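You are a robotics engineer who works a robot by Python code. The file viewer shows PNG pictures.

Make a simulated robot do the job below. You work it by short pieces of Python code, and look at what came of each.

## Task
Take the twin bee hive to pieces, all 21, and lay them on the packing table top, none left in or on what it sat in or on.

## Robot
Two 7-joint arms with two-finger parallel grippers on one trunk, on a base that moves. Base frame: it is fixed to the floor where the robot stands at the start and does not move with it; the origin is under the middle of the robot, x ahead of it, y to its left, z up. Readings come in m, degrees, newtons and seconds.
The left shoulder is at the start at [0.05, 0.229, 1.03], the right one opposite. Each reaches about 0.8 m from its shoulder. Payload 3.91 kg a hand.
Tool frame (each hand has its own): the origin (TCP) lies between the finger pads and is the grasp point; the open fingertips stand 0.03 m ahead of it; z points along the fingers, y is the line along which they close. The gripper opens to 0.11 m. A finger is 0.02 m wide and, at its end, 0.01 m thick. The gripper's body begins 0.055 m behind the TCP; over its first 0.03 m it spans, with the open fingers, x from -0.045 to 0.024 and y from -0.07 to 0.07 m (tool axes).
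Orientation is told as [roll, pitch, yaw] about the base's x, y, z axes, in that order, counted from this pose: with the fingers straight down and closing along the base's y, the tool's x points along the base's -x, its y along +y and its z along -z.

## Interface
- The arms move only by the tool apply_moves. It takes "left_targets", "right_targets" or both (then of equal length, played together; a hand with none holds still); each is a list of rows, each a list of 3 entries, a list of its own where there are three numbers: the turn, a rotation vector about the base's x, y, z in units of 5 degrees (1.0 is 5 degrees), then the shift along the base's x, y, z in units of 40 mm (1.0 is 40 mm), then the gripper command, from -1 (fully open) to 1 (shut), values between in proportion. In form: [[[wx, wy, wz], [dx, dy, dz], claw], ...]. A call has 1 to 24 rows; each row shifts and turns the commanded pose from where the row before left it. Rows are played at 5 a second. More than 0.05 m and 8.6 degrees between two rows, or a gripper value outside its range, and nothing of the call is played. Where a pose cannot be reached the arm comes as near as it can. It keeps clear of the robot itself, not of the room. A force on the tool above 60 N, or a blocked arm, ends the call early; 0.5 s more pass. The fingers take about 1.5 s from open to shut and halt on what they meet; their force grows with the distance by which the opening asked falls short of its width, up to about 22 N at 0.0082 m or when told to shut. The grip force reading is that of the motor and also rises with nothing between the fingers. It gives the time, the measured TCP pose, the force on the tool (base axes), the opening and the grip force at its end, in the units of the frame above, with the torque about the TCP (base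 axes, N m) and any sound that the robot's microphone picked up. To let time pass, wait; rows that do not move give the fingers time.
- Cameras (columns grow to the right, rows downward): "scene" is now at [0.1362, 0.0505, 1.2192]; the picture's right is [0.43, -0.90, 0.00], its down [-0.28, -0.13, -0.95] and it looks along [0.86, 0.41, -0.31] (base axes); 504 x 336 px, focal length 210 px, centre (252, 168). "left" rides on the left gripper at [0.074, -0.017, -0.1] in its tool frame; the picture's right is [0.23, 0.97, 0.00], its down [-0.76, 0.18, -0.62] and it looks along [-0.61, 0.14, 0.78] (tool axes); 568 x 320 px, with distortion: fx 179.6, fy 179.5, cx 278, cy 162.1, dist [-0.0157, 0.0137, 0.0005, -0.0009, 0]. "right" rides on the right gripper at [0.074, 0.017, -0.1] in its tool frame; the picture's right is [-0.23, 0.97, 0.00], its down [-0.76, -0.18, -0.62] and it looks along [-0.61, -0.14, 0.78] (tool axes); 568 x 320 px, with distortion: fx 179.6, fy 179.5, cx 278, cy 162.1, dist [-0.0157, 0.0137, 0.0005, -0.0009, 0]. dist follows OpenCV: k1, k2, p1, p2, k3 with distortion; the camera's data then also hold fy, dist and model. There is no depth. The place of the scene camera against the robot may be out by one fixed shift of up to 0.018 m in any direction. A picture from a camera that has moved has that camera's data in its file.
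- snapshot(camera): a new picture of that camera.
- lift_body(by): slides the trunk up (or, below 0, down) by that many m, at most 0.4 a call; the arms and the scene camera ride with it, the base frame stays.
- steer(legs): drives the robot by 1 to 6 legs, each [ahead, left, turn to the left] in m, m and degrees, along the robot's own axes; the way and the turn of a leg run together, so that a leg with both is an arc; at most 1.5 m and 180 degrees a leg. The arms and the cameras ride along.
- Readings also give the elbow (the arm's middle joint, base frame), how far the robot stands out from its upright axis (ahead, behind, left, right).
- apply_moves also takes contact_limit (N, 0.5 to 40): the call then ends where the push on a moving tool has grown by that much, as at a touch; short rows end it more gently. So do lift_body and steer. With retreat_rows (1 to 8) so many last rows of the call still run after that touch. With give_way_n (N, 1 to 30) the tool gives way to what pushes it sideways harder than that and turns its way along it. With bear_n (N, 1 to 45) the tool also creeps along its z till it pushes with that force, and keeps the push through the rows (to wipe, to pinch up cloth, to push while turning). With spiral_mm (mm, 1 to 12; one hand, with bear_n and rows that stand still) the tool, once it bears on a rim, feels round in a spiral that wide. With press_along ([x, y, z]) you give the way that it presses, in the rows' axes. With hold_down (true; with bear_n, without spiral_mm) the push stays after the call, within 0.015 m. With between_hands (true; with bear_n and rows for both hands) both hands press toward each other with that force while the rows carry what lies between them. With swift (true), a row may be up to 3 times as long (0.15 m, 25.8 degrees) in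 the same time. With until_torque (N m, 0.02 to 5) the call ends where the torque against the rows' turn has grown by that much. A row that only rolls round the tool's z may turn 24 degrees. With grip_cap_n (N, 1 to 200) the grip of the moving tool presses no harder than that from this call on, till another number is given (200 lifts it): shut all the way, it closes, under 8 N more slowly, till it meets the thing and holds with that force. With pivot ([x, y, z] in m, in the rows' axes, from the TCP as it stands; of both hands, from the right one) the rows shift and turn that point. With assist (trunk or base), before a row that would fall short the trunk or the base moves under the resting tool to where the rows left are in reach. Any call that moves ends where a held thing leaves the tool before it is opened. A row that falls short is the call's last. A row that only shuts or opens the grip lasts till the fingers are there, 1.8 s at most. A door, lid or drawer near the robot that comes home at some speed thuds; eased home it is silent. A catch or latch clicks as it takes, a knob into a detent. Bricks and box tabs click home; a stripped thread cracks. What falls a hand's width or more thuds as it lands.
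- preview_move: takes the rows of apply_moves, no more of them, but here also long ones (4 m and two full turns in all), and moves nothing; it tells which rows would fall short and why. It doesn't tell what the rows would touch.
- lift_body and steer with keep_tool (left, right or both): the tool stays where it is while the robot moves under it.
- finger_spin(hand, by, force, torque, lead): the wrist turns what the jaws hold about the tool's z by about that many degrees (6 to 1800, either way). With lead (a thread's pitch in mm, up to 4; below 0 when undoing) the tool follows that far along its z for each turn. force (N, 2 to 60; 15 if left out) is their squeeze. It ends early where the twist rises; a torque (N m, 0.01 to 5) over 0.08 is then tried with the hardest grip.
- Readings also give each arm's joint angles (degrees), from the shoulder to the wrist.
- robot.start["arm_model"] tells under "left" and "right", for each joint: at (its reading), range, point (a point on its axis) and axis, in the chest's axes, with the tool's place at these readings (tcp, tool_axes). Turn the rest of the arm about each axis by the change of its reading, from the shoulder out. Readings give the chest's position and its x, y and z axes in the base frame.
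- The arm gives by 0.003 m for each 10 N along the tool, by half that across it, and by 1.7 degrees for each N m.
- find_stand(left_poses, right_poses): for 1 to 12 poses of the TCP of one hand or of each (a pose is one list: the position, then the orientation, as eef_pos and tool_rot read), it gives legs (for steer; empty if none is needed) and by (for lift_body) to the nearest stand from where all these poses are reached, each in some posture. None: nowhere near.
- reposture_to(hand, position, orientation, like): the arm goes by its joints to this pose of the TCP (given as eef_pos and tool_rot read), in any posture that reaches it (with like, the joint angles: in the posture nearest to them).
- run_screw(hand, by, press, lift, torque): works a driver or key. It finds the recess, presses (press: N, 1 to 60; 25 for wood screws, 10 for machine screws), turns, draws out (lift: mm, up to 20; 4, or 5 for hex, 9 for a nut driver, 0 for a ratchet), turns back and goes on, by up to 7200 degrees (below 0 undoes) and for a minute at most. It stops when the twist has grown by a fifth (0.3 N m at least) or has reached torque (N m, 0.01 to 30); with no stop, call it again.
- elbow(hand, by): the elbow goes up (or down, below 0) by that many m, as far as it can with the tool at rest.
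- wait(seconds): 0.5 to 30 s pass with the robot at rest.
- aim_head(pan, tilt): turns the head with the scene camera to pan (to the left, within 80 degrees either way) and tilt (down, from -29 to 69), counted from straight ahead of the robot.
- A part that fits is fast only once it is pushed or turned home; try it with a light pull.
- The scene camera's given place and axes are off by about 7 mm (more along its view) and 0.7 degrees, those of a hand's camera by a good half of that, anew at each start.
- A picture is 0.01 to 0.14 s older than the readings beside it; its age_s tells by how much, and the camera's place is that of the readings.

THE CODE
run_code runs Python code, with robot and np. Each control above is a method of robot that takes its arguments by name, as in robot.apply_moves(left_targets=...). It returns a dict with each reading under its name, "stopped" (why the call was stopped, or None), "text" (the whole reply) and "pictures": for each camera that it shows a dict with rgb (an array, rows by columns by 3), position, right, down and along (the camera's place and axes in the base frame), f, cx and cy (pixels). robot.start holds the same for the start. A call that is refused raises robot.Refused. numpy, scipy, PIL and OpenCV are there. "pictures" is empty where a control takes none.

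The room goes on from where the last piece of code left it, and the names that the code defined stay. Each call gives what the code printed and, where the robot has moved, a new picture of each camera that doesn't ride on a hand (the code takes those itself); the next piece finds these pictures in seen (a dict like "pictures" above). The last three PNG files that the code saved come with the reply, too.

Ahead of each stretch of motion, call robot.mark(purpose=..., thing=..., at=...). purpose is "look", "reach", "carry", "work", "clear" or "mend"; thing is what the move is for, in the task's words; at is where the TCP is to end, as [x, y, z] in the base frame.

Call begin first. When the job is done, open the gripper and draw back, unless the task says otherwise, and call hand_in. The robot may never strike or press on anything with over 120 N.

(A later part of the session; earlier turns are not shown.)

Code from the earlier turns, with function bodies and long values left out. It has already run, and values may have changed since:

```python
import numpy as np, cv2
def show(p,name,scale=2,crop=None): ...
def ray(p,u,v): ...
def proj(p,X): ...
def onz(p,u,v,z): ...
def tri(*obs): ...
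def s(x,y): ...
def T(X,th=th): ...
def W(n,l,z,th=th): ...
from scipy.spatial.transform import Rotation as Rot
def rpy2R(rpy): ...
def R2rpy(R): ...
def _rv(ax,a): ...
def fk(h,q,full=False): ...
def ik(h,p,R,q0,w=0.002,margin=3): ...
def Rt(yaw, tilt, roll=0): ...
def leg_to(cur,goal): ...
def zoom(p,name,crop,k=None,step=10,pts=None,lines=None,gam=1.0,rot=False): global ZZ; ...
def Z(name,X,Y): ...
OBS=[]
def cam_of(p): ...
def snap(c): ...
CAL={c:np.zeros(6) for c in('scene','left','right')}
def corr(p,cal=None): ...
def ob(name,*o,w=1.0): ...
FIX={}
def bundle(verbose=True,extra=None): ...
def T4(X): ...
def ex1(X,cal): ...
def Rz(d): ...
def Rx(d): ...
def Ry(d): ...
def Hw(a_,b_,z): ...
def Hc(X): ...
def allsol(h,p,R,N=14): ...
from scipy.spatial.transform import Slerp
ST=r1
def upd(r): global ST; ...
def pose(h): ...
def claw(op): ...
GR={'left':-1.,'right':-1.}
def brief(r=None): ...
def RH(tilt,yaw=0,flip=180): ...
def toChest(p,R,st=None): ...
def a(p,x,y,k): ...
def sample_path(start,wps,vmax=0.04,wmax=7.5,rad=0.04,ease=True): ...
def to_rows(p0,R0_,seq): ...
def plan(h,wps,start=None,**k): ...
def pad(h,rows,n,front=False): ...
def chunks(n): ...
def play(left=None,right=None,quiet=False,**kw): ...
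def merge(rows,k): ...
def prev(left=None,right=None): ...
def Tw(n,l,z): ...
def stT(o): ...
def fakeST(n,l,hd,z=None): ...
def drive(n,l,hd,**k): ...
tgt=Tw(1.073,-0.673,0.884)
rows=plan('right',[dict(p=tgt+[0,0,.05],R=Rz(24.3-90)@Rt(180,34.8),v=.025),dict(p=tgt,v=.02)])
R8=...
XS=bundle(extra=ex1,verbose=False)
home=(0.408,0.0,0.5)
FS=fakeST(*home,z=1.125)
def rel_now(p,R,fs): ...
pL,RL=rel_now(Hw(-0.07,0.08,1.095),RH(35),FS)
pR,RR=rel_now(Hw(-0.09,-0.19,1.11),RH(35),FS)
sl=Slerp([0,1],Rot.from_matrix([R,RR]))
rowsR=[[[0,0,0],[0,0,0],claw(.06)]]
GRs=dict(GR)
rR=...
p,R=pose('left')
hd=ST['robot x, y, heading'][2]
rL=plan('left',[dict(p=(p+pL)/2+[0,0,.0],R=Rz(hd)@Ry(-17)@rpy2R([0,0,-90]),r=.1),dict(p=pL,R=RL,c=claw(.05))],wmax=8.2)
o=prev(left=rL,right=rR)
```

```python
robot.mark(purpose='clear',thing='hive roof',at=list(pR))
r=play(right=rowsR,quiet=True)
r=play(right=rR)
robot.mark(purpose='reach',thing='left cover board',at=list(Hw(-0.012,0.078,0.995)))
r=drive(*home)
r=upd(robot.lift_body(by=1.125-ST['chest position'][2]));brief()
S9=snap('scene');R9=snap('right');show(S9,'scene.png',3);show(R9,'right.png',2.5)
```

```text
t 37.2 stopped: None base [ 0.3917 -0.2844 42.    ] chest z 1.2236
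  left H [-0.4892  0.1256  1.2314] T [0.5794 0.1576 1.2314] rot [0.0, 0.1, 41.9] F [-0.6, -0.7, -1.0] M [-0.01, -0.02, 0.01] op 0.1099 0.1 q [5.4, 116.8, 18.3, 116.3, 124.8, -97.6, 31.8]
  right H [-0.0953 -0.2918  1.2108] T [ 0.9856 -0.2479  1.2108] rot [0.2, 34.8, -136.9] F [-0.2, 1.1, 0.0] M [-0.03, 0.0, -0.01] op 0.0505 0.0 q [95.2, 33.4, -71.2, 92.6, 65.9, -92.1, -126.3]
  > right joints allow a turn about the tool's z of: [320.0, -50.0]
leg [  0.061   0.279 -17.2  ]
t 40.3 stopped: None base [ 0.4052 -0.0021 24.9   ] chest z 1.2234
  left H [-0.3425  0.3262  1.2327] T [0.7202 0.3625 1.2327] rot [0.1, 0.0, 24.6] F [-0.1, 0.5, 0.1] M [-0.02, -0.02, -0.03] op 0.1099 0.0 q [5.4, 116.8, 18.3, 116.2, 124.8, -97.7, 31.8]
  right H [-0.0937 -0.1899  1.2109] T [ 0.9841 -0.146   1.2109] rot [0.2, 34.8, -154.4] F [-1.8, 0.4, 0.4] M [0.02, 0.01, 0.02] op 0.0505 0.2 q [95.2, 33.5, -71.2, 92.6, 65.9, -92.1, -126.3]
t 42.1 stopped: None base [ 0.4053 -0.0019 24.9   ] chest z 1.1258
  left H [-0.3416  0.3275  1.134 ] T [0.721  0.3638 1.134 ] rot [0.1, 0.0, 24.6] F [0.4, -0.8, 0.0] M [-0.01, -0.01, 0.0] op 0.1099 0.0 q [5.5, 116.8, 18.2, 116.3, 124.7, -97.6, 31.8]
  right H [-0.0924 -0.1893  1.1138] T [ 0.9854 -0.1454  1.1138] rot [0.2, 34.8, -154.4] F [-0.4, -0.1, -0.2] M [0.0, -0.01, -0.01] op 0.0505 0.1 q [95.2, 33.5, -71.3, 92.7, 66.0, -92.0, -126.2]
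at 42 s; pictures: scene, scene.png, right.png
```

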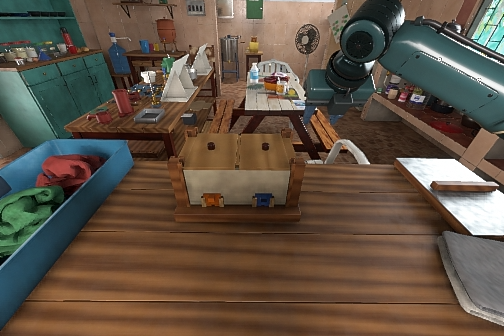

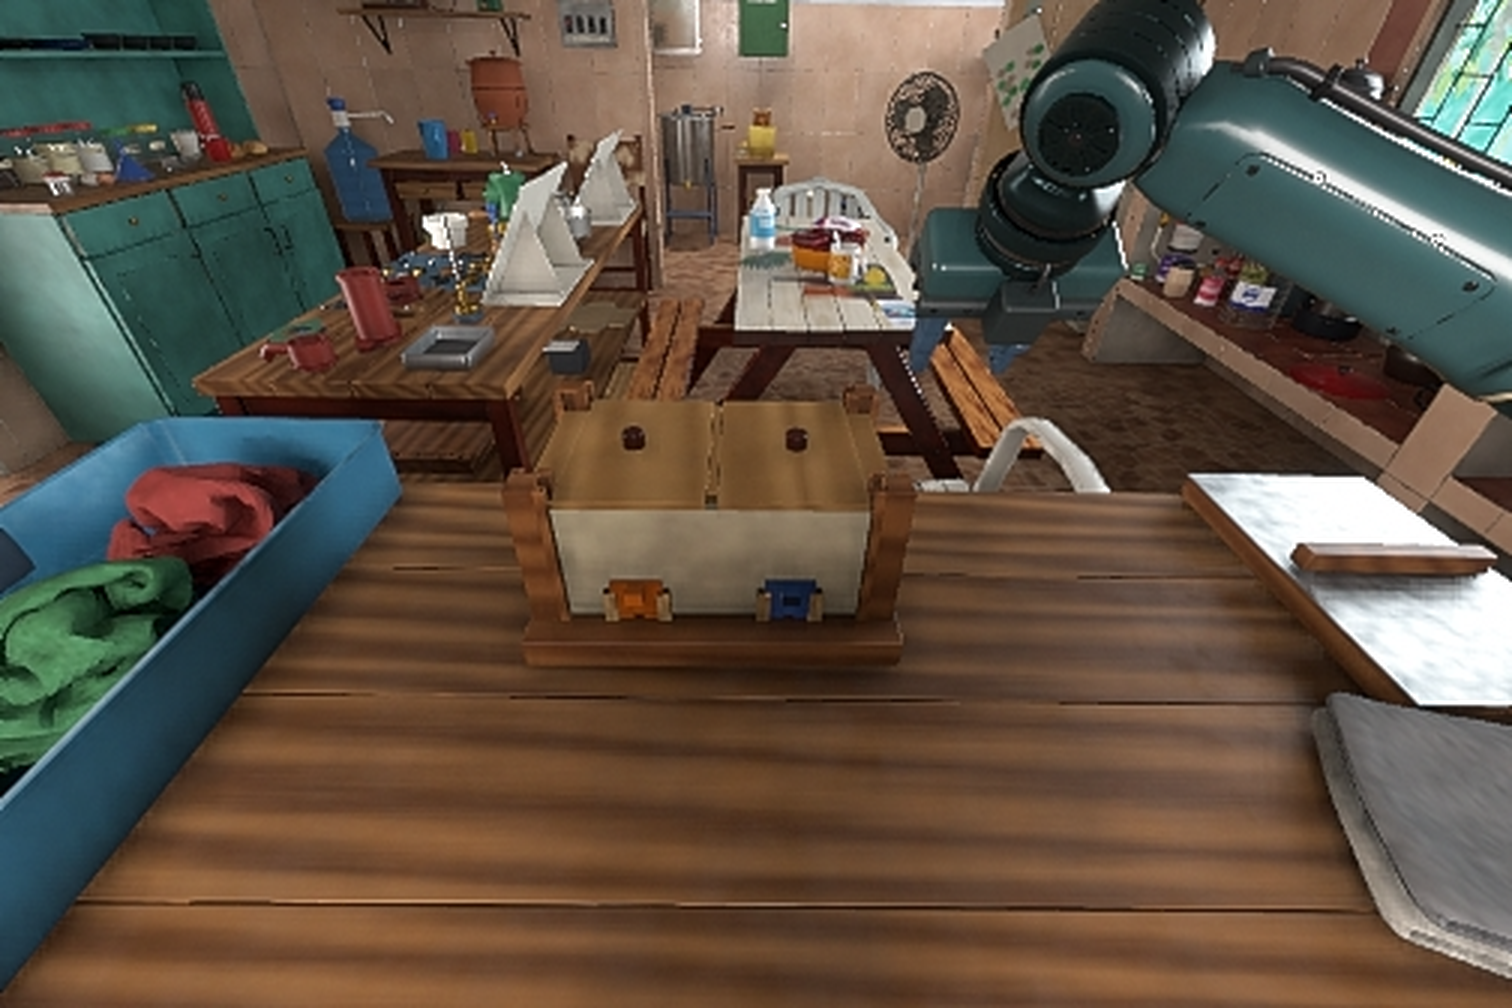

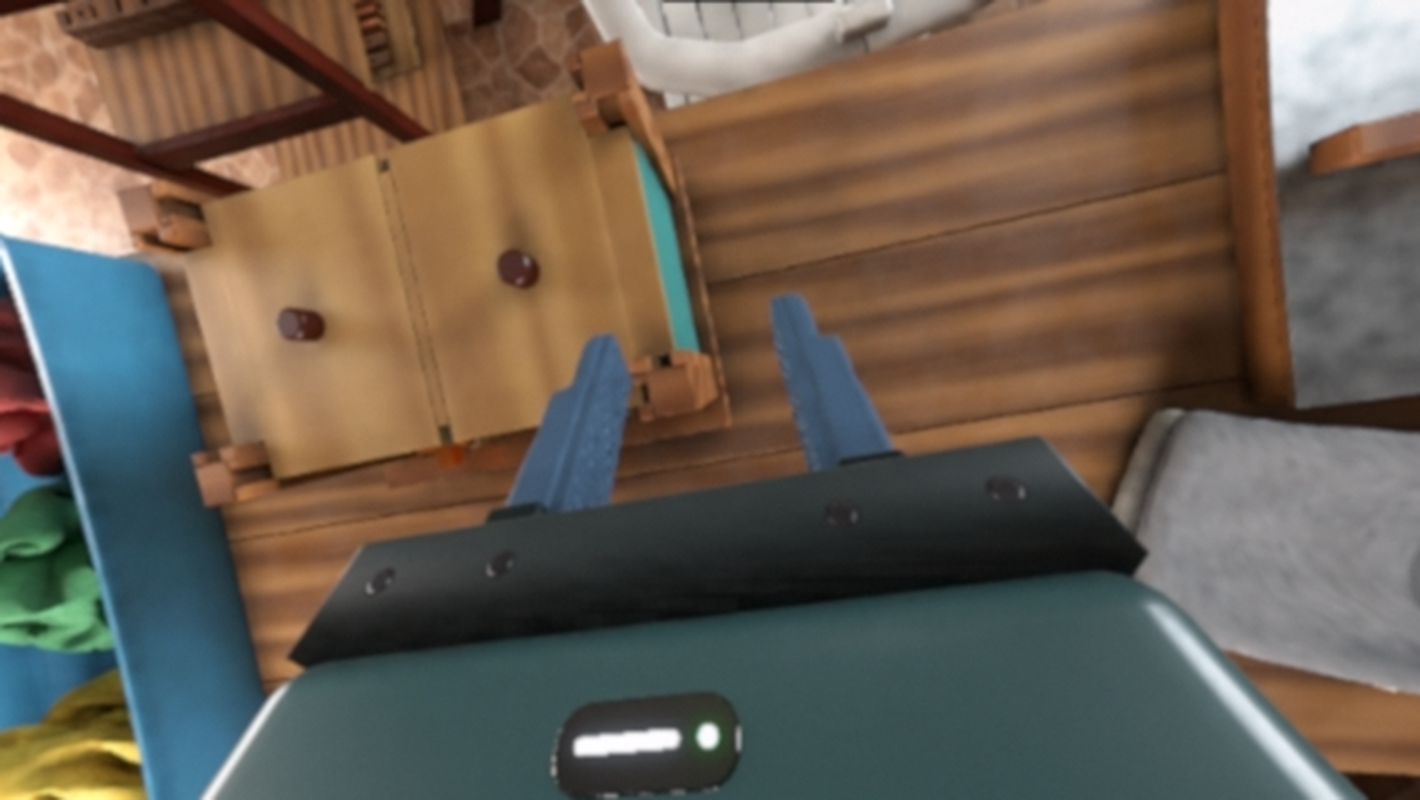

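```python
pg=Hw(-0.07,0.08,1.12);Rg=RH(35)
q,e,ea=ik('left',*toChest(pg,Rg),np.array([90,15,-65,80,50,-90,-125.]));print(q,e,ea)
r=upd(robot.reposture_to(hand='left',position=list(map(float,pg)),orientation=list(map(float,R2rpy(Rg))),like=list(map(float,q))));brief()
L10=snap('left');zoom(L10,'l10.png',(150,10,470,230),4);zoom(R9,'r9.png',(35,5,305,210),5)
```

```text
[  91.00992848   24.92987504  -63.47835634   86.31578612   58.16533019  -97.92333568 -126.832937  ] 1.294291952795588e-06 0.00027166748376083647
t 45.8 stopped: None base [ 0.4053 -0.0019 24.9   ] chest z 1.1236
  left H [-0.0709  0.0808  1.1202] T [0.9989 0.1252 1.1202] rot [-0.3, 34.9, -154.2] F [-0.1, -0.1, 0.3] M [0.01, 0.0, 0.01] op 0.1099 0.1 q [90.9, 24.5, -62.9, 85.8, 57.7, -98.4, -127.5]
  right H [-0.0914 -0.1892  1.1126] T [ 0.9864 -0.1453  1.1126] rot [0.3, 34.8, -154.4] F [0.1, 0.6, 0.4] M [-0.05, -0.03, -0.01] op 0.0505 0.0 q [95.4, 33.5, -71.2, 92.5, 66.1, -92.2, -126.3]
l10.png k 4 (1280, 880)
r9.png k 5 (1350, 1025)
at 46 s; pictures: scene, l10.png, r9.png
```

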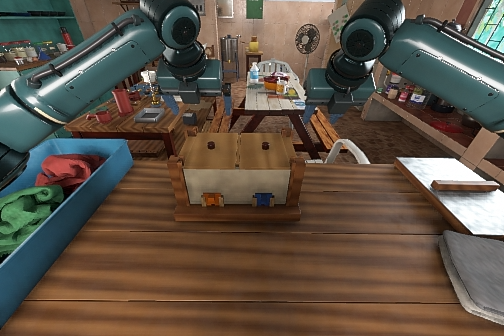

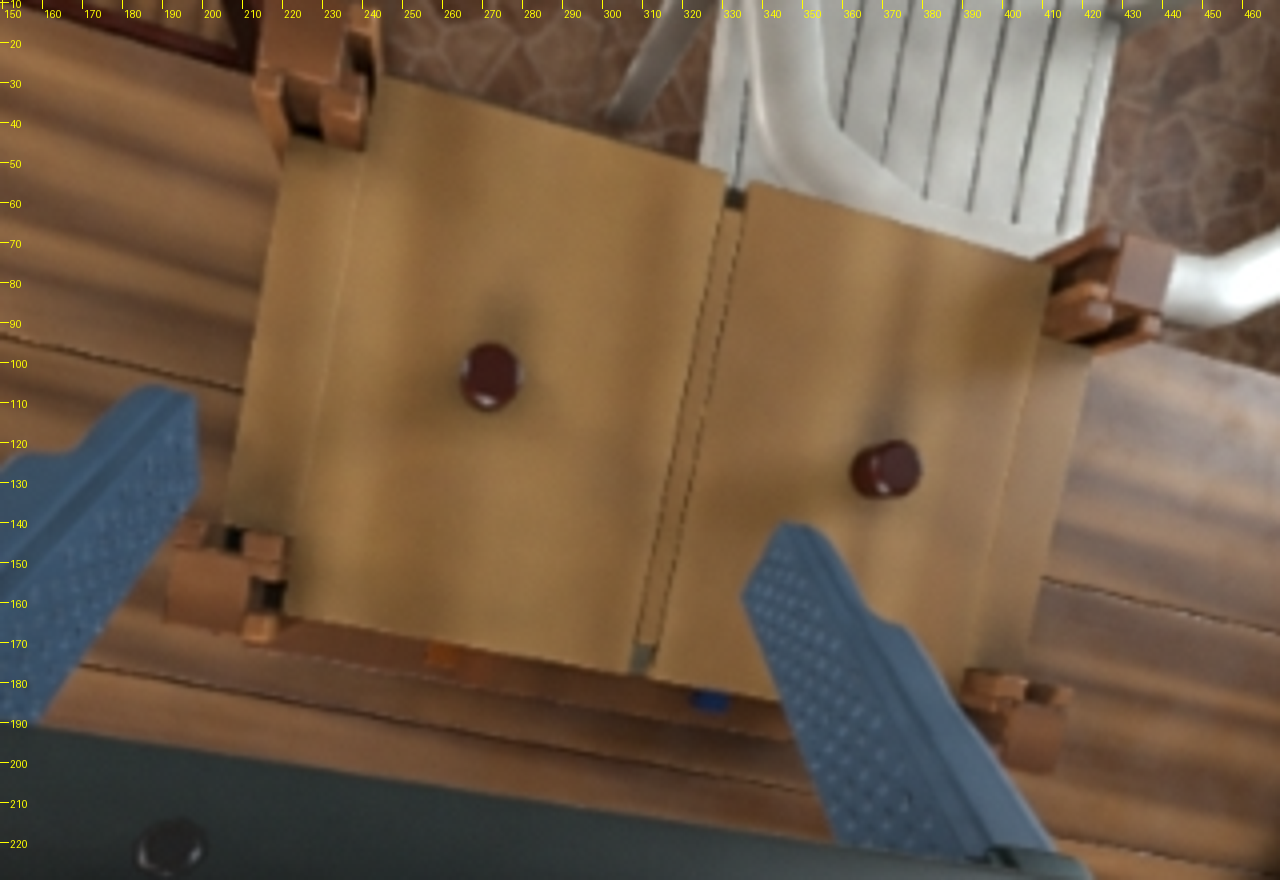

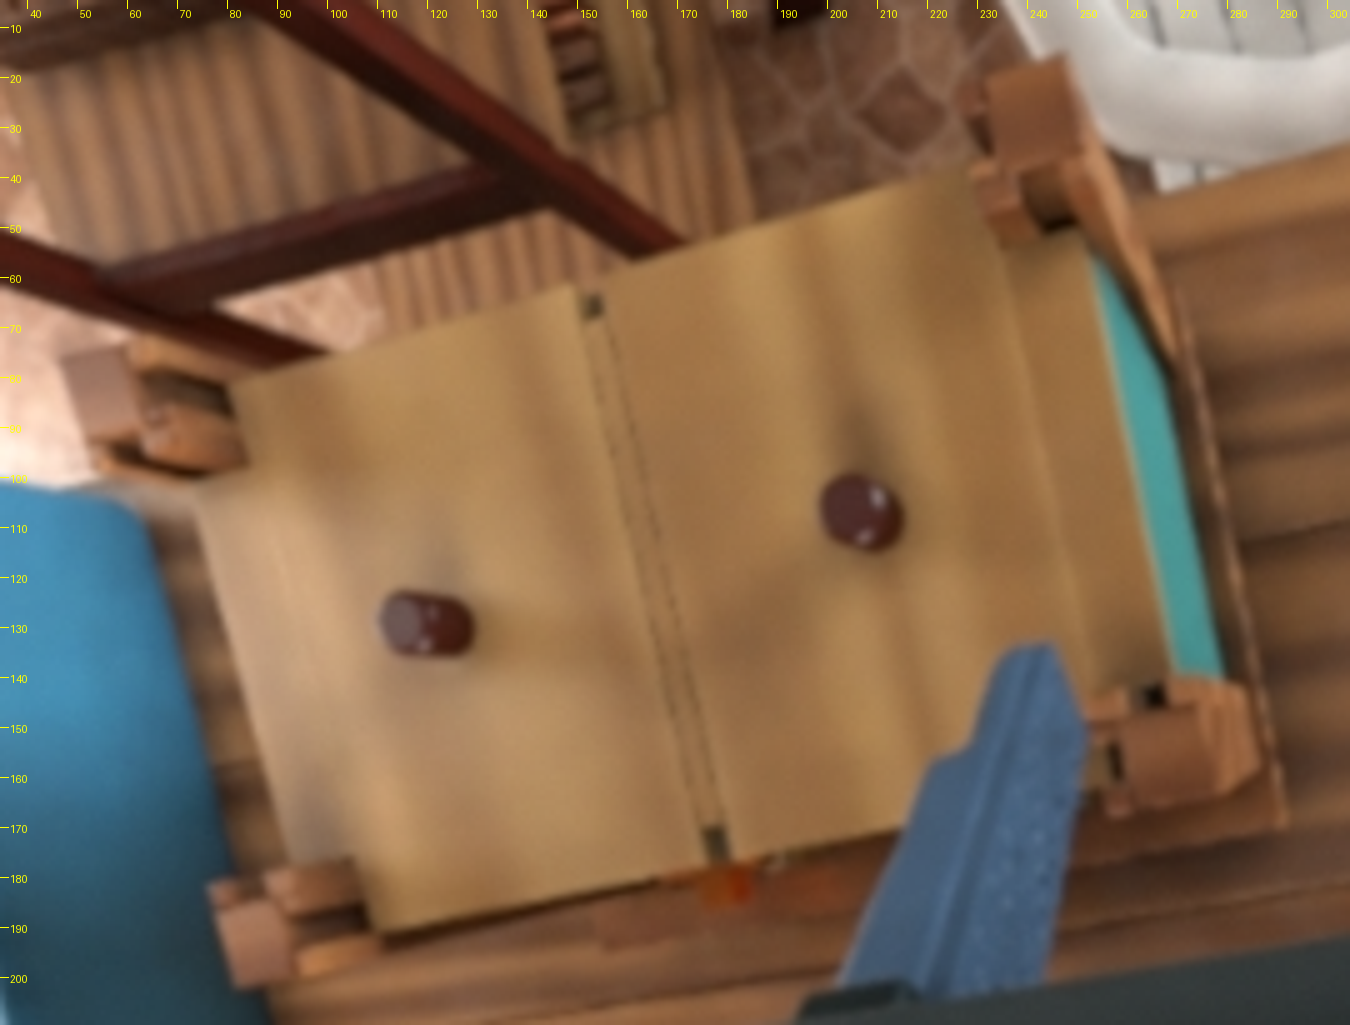

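```python
l=lambda x,y:Z('l10.png',x,y);rr=lambda x,y:Z('r9.png',x,y)
ob('knobLtop',l(491,373),rr(410,621));ob('knobRtop',l(894,466),rr(856,509))
ob('knobLbase',l(491,383),rr(447,628),w=.6);ob('knobRbase',l(877,473),rr(869,518),w=.6)
ob('covL_BR',l(726,173),rr(574,285));ob('covL_FR',l(628,674),rr(706,861));ob('covR_FL',l(651,678),rr(731,857));ob('covR_BL',l(750,182),rr(600,273),w=.7)
ob('covL_FL',l(286,615),rr(380,934),w=.7)
ob('postFL_FL',l(164,621),rr(235,988));ob('postFR_FR',l(1057,773),rr(1222,793));ob('postBR_BR',l(1178,250),rr(1066,55))
ob('postBL_BL',rr(57,354),Z('s7.png',338,78),Z('s6.png',237,122),w=.5)
ob('baseFRt',rr(1288,826));ob('covR_earB',l(1093,350),rr(1082,230));ob('covL_earB',l(290,137),rr(190,492))
ob('divF',l(645,645),rr(712,826));ob('divB',l(733,209),rr(594,319))
def ex2(X,cal):
    e=list(ex1(X,cal))
    for g in (['knobLtop','knobRtop'],['covL_BR','covL_FR','covR_FL','covR_BL','covL_FL','covR_earB','covL_earB','knobLbase','knobRbase'],['postFL_FL','postFR_FR','postBR_BR','postBL_BL','postFR_FL']):
        e+=[(X[n][2]-X[g[0]][2])/.0007 for n in g[1:]]
    e.append((X['baseFLb'][2]-.809)/.002)
    return np.array(e)
XS=bundle(extra=ex2,verbose=False)
print({c:(np.degrees(v[:3]).round(2),(v[3:]*1e3).round(1)) for c,v in CAL.items()})
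for n in XS:print(n,Hc(XS[n]))
```

```text
{'scene': (array([ 0.45,  0.43, -1.05]), array([-3.7,  4.2, -8.6])), 'left': (array([ 0.11, -0.22,  0.02]), array([4.5, 1. , 6.6])), 'right': (array([ 0.11, -0.19,  0.31]), array([ 1.1,  2.4, -4.8]))}
roofFL [-0.1161  0.1833  0.9938]
roofFR [-0.1157 -0.1837  0.9938]
roofBR [ 0.12   -0.1836  0.9938]
roofBL [0.1196 0.1837 0.9939]
hFL [-0.1002  0.0107  1.0188]
hFR [-0.1004 -0.0121  1.0191]
hBL [0.1009 0.0111 1.0186]
baseFLb [-0.1362  0.1771  0.8086]
baseFRb [-0.1359 -0.1786  0.8086]
baseFLt [-0.1362  0.1772  0.8334]
baseFRt [-0.1356 -0.1776  0.8334]
panelBL [-0.1006  0.1376  0.8377]
panelBR [-0.1004 -0.1388  0.8377]
blueTR [-0.0999 -0.0971  0.8809]
blueTL [-0.0989 -0.0481  0.8809]
orTL [-0.1002  0.0954  0.8809]
orTR [-0.1007  0.0483  0.881 ]
tableBR [ 0.1484 -0.86    0.8086]
tableFR [-0.5373 -0.8445  0.8086]
knobL [-0.0021  0.0785  0.9765]
knobR [ 0.0019 -0.0796  0.9741]
postFL_FL [-0.1044  0.1739  0.9867]
postFR_FR [-0.1061 -0.1726  0.9865]
postFR_FL [-0.1064 -0.14    0.9863]
postFR_FLb [-0.1092 -0.1394  0.8393]
postFR_FRb [-0.1081 -0.1721  0.8381]
wallTopMid [-0.0969  0.      0.9605]
covBackMid [0.0949 0.0009 0.972 ]
covR_earB [ 0.0681 -0.1633  0.9682]
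covL_earB [0.0687 0.1653 0.9682]
postBR_BR [ 0.1036 -0.1716  0.9867]
knobLtop [0.0014 0.0812 0.9803]
knobRtop [ 0.0005 -0.0787  0.9801]
knobLbase [0.0007 0.0804 0.9683]
knobRbase [ 0.0001 -0.0782  0.9685]
covL_BR [0.0974 0.0058 0.9682]
covL_FR [-0.0969  0.0065  0.9682]
covR_FL [-0.0971 -0.003   0.9682]
covR_BL [ 0.0976 -0.0043  0.968 ]
covL_FL [-0.0979  0.1384  0.968 ]
postBL_BL [0.1071 0.1732 0.9865]
divF [-0.0851  0.0018  0.9677]
divB [0.085  0.0009 0.9684]
at 46 s; pictures: none, as the robot has not moved
```

```python
def toolpts(h,pts,st=None):
    st=st or ST;p=np.array(st[h+'_eef_pos']);R=rpy2R(st[h+'_tool_rot']);return [p+R@np.array(x) for x in pts]
def tipl(h):
    o=ST[h+'_opening']/2;L_=[]
    for s_ in(1,-1):
        c=toolpts(h,[[.01,s_*o,.03],[-.01,s_*o,.03],[-.01,s_*o,-.02],[.01,s_*o,-.02],[.01,s_*(o+.01),.03]])
        L_+=[(c[0],c[1]),(c[1],c[2]),(c[0],c[3]),(c[0],c[4])]
    return L_
R10=snap('right')
zoom(corr(L10),'a.png',(150,90,420,230),5,lines=tipl('left'));zoom(L10,'b.png',(150,90,420,230),5,lines=tipl('left'))
zoom(corr(R10),'c.png',(180,100,380,220),6,lines=tipl('right'))
```

```text
a.png k 5 (1350, 700)
b.png k 5 (1350, 700)
c.png k 6 (1200, 720)
at 46 s; pictures: a.png, b.png, c.png
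```

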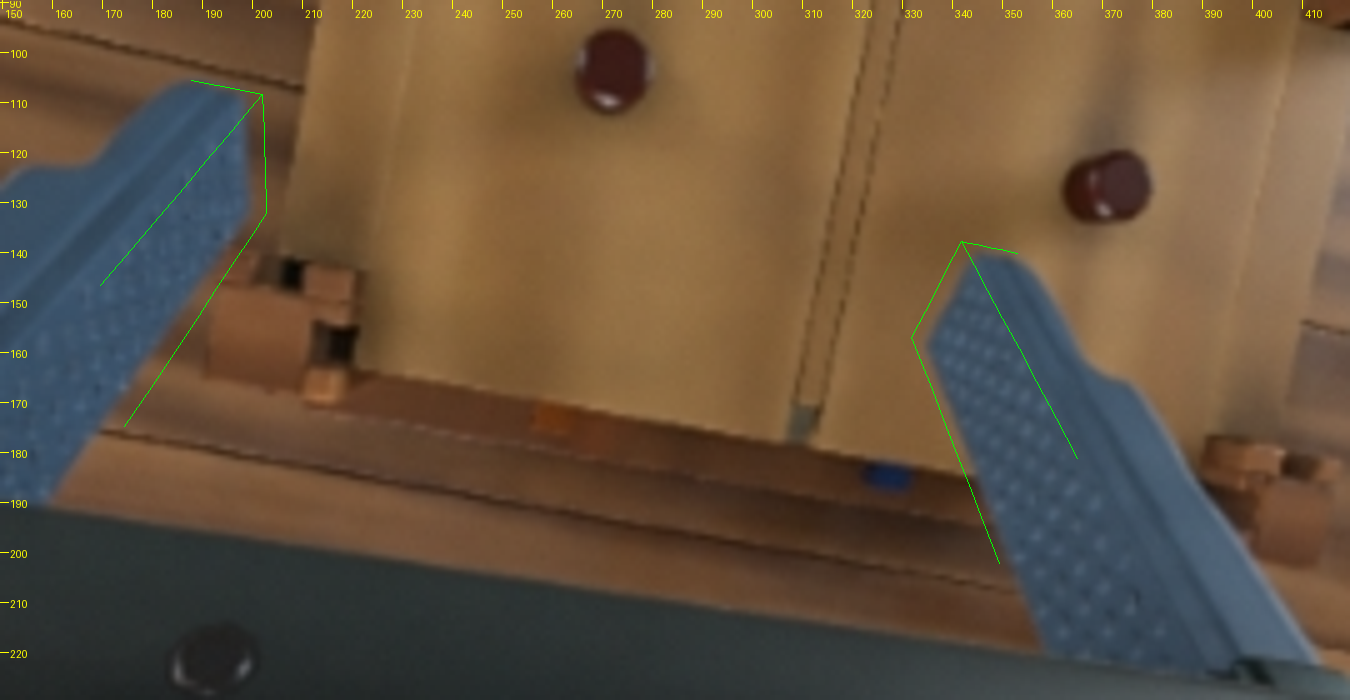

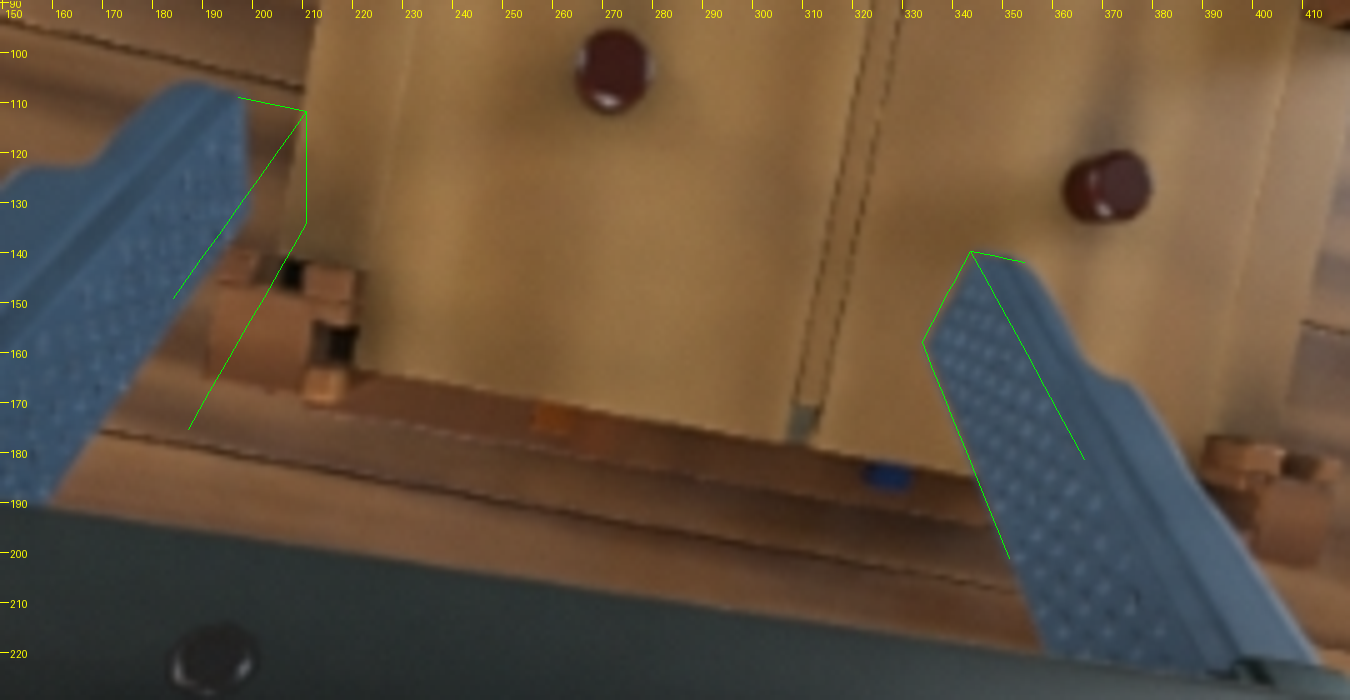

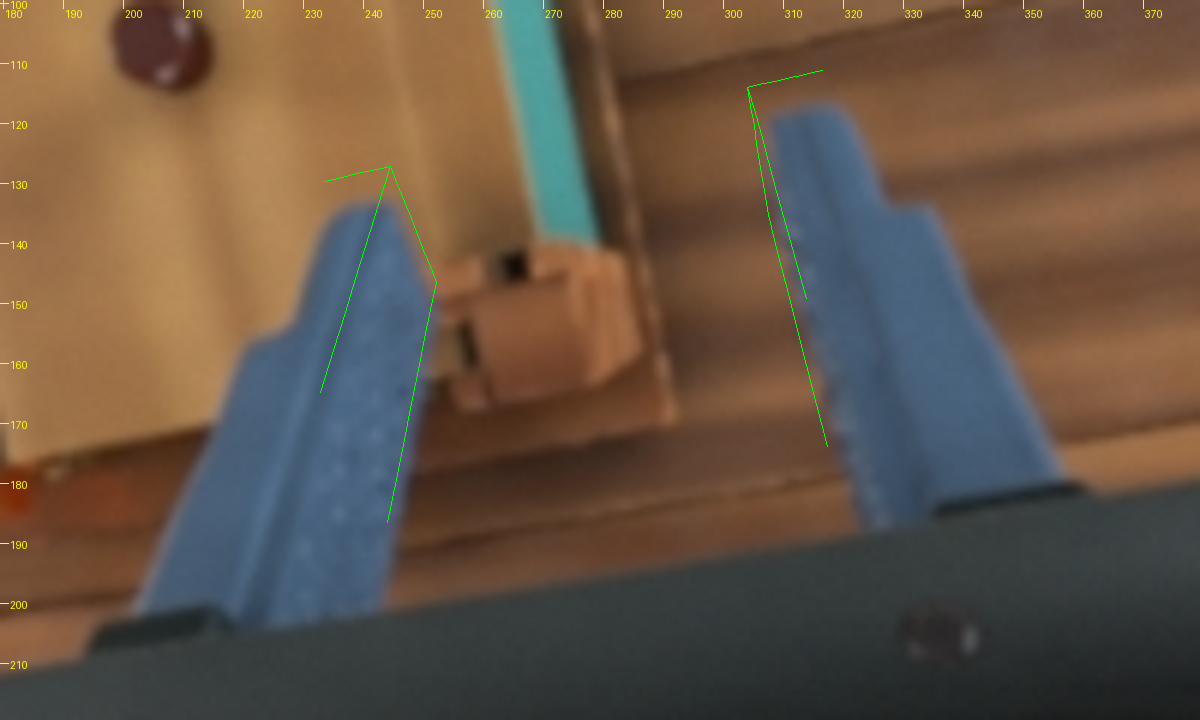

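```python
def addtip(h,p,pairs,op):
    o=op/2+.0015
    for (sx,sy),(u,v) in pairs:
        nm=f'tip{len(FIX)}';FIX[nm]=toolpts(h,[[sx*.0097,sy*o,.0295]])[0];OBS.append((nm,p,u,v,.5))
addtip('left',L10,[((1,-1),Z('a.png',243,93)[1:]),((-1,-1),Z('a.png',250,215)[1:]),((1,1),Z('a.png',978,252)[1:]),((-1,1),Z('a.png',928,347)[1:])],.1099)
addtip('right',R10,[((1,-1),Z('c.png',388,205)[1:]),((-1,-1),Z('c.png',440,310)[1:]),((1,1),Z('c.png',770,122)[1:])],.0505)
addtip('right',R10,[((1,-1),a(0,530,352,2.5)[1:]),((-1,-1),a(0,556,397,2.5)[1:]),((1,1),a(0,866,280,2.5)[1:]),((-1,1),a(0,866,338,2.5)[1:])],.11)
XS=bundle(extra=ex2,verbose=False)
print({c:(np.degrees(v[:3]).round(2),(v[3:]*1e3).round(1)) for c,v in CAL.items()})
for n in ['knobLtop','knobRtop','knobLbase','knobRbase','covL_BR','covL_FR','covL_earB','covR_earB','postFL_FL','postFR_FR','postBR_BR','postBL_BL','baseFLb','baseFLt','hFL','hFR','hBL','roofFL','divF','divB']:print(n,Hc(XS[n]))
print([ (proj(corr(p),FIX[n])[0]-[u,v]).round(1).tolist() for n,p,u,v,w in OBS if n in FIX])
print('basket foot',[T4(onz(*a(corr(S9),x,y,3),.809)) for x,y in [(400,495),(245,693),(80,900)]],'back edge',[T4(onz(*a(corr(S9),x,y,3),.809)) for x,y in [(410,479),(500,481),(920,491),(1180,496)]])
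print('back edge L',[T4(onz(*Z('l10.png',x,y),.809)) for x,y in [(0,12),(240,72),(1150,350),(1280,380)]])
print('basket rim',[T4(onz(*a(corr(S9),x,y,3),.908)) for x,y in [(382,425),(200,608),(0,808)]])
```

```text
{'scene': (array([ 0.32,  0.47, -1.14]), array([-4.4,  3.5, -6.1])), 'left': (array([ 0.23, -0.18, -0.17]), array([ 4.3, -0.1,  9.1])), 'right': (array([-0.31, -0.14,  0.31]), array([ 0.3, -2.2, -2.9]))}
knobLtop [0.0032 0.0815 0.9779]
knobRtop [ 0.0027 -0.0784  0.9777]
knobLbase [0.0024 0.0807 0.966 ]
knobRbase [ 0.0022 -0.0778  0.9661]
covL_BR [0.0991 0.0061 0.9658]
covL_FR [-0.0949  0.0069  0.966 ]
covL_earB [0.07   0.1657 0.9656]
covR_earB [ 0.0702 -0.1629  0.9658]
postFL_FL [-0.103   0.1741  0.9846]
postFR_FR [-0.1038 -0.1724  0.9843]
postBR_BR [ 0.1056 -0.1711  0.9845]
postBL_BL [0.1083 0.1724 0.9843]
baseFLb [-0.1358  0.1766  0.8068]
baseFLt [-0.1357  0.1767  0.8316]
hFL [-0.0982  0.0111  1.0171]
hFR [-0.0982 -0.0117  1.0174]
hBL [0.1022 0.0118 1.0171]
roofFL [-0.1148  0.1832  0.991 ]
divF [-0.0831  0.002   0.9659]
divB [0.0871 0.0013 0.9654]
[[0.5, 1.1], [0.1, 0.2], [-0.2, 0.4], [-0.3, 0.1], [-0.8, -1.7], [-1.9, -0.6], [-0.3, -1.8], [-1.0, -1.2], [-1.7, -1.6], [0.3, -1.8], [0.3, -3.2]]
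basket foot [array([1.1979, 0.4638, 0.809 ]), array([0.8895, 0.4559, 0.809 ]), array([0.721 , 0.4535, 0.809 ])] back edge [array([1.2352, 0.4681, 0.809 ]), array([1.2356, 0.3482, 0.809 ]), array([ 1.2356, -0.2131,  0.809 ]), array([ 1.2385, -0.5632,  0.809 ])]
back edge L [array([1.2369, 0.4183, 0.809 ]), array([1.2444, 0.296 , 0.809 ]), array([ 1.2432, -0.3062,  0.809 ]), array([ 1.2481, -0.4095,  0.809 ])]
basket rim [array([1.2031, 0.4572, 0.908 ]), array([0.896 , 0.4517, 0.908 ]), array([0.7305, 0.4493, 0.908 ])]
at 46 s; pictures: none, as the robot has not moved
```

```python
g=Hw(-0.0095,0.0805,0.9985)
robot.mark(purpose='reach',thing='left cover board',at=list(g))
rows=plan('left',[dict(p=g+[0,0,.035],R=RH(36),c=claw(.055),v=.025),dict(p=g,c=claw(.045),v=.014)])
r=play(left=rows)
L11=snap('left');show(L11,'left.png',2)
if not r['stopped'] and abs(r['left_wrist_force'][2])<4:
    r=play(left=[[[0,0,0],[0,0,0],1.0]])
    L12=snap('left');zoom(L12,'l12.png',(200,80,380,220),6)
```

```text
t 48.1 stopped: None base [ 0.4053 -0.0019 24.9   ] chest z 1.1236
  left H [-0.0084  0.0796  0.9979] T [1.0614 0.1259 0.9979] rot [0.1, 36.0, -153.9] F [0.0, 0.2, 0.1] M [0.02, 0.01, 0.0] op 0.05 0.1 q [80.0, 22.2, -68.3, 75.5, 48.6, -81.2, -130.3]
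  right H [-0.0913 -0.1895  1.1125] T [ 0.9865 -0.1456  1.1125] rot [0.2, 34.8, -154.4] F [0.1, -0.6, 0.6] M [-0.04, 0.04, 0.04] op 0.0505 0.0 q [95.4, 33.5, -71.2, 92.5, 66.1, -92.2, -126.3]
  > left joints allow a turn about the tool's z of: [50.0, -340.0]
t 49.1 stopped: None base [ 0.4053 -0.0019 24.9   ] chest z 1.1236
  left H [-0.0083  0.0797  0.9979] T [1.0615 0.126  0.9979] rot [0.0, 36.0, -153.9] F [-0.6, 0.4, 0.3] M [-0.01, 0.01, -0.02] op 0.0211 21.4 q [80.0, 22.2, -68.3, 75.5, 48.6, -81.2, -130.3]
  right H [-0.0913 -0.1895  1.1125] T [ 0.9865 -0.1456  1.1125] rot [0.2, 34.8, -154.4] F [-0.3, 0.5, 0.0] M [-0.01, -0.02, -0.02] op 0.0505 0.1 q [95.4, 33.5, -71.2, 92.5, 66.1, -92.2, -126.3]
  > left joints allow a turn about the tool's z of: [50.0, -340.0]
l12.png k 6 (1080, 840)
at 49 s; pictures: scene, left.png, l12.png
```

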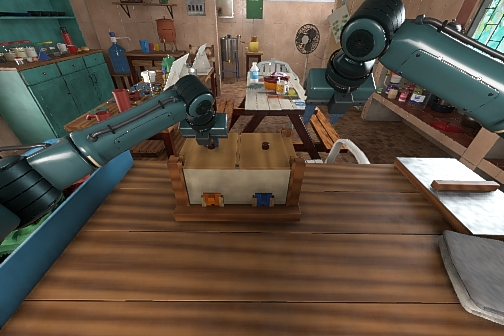

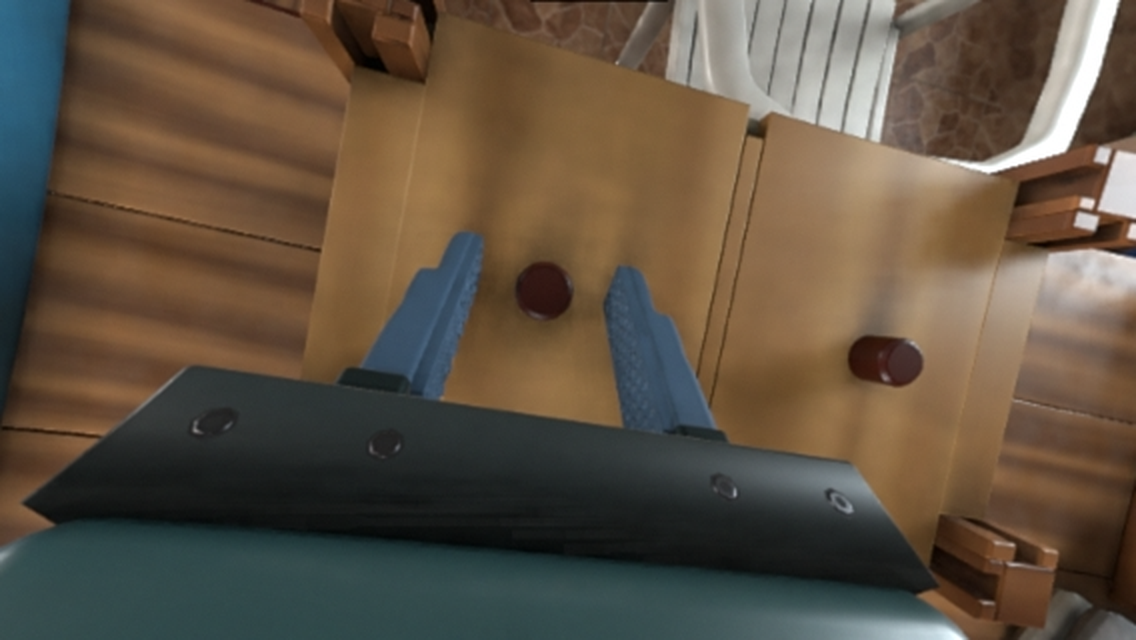

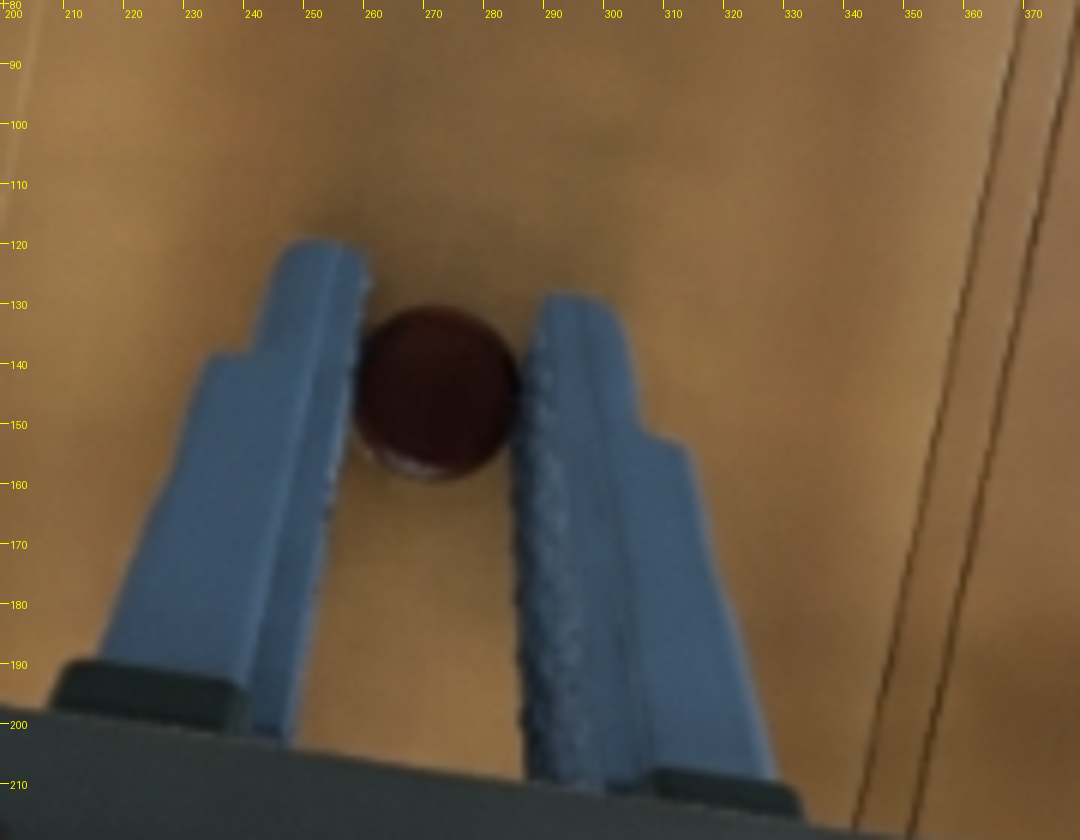

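```python
_brief=brief
def brief(r=None):
    r=r or ST
    print('t',r['time'],'stopped:',(r['stopped'] or '')[:60],'base',T4(r['robot x, y, heading']),'chest z',r['chest position'][2])
    for h in('left','right'):
        print(' ',h,'H',Hc(r[h+'_eef_pos']),'T',T4(r[h+'_eef_pos']),'rot',r[h+'_tool_rot'],'F',r[h+'_wrist_force'],'M',r[h+'_torque'],'op',r[h+'_opening'],r[h+'_finger_force'],'q',np.round(r[h+'_joint angles']).astype(int),'el',T4(r[h+'_elbow']).round(2))
    for ln in r['text'].split('\n'):
        if not any(ln.startswith(k) for k in('time','left_','right_','trunk','robot x','stands','chest','head','left joints allow','right joints allow','stopped in')):print('  >',ln)
def RT(tilt,yaw=0,flip=180): return Rz(24.3+yaw)@Rt(flip,tilt)
tg=Tw(1.124,0.337,0.845)
q,e,ea=ik('left',*toChest(tg,RT(36)),np.array(ST['left_joint angles']));print(q,e,ea,fk('left',q,True)[2][3]+[.405,0,1.124])
p,R=pose('left')
rows=plan('left',[dict(p=p+[0,0,.02],v=.01,r=0.005),dict(p=p+[0,0,.058],v=.02,r=.02),dict(p=Tw(1.118,0.337,1.045),R=RT(36),r=.02,v=.035),dict(p=Tw(1.122,0.337,1.0),v=.025)])
o=prev(left=rows+[[[0,0,0],[0,0,-3.9],1]])
if 'every row is in reach' in o['text']:
    robot.mark(purpose='carry',thing='left cover board',at=list(tg))
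    r=play(left=rows)
    L13=snap('left');R13=snap('right');S13=snap('scene');show(L13,'left.png',2.4);zoom(R13,'r13.png',(35,5,305,210),5);zoom(S13,'s13.png',(110,100,320,230),6)
```

```text
[  67.94143877   29.7994068   -63.77412837   43.58289085   58.85263134  -50.70008363 -167.19563218] 4.3408854653863006e-07 0.00010931116084799355 [0.71595904 0.36745396 1.02780216]
14 rows: every row is in reach
t 52.3 stopped:  base [ 0.4053 -0.0019 24.9   ] chest z 1.1269
  left H [0.0581 0.2889 1.0008] T [1.1217 0.3371 1.0008] rot [0.2, 36.1, -155.6] F [0.2, 0.2, -2.2] M [-0.01, 0.01, 0.02] op 0.0211 21.7 q [  80   34  -61   52   60  -68 -166] el [0.72 0.39 1.09]
  right H [-0.0912 -0.1895  1.1123] T [ 0.9866 -0.1456  1.1123] rot [0.2, 34.8, -154.4] F [0.0, -0.1, -0.3] M [0.0, 0.01, 0.0] op 0.0505 0.1 q [  95   34  -71   93   66  -92 -126] el [ 0.72 -0.38  1.16]
r13.png k 5 (1350, 1025)
s13.png k 6 (1260, 780)
at 52 s; pictures: scene, left.png, r13.png, s13.png
```

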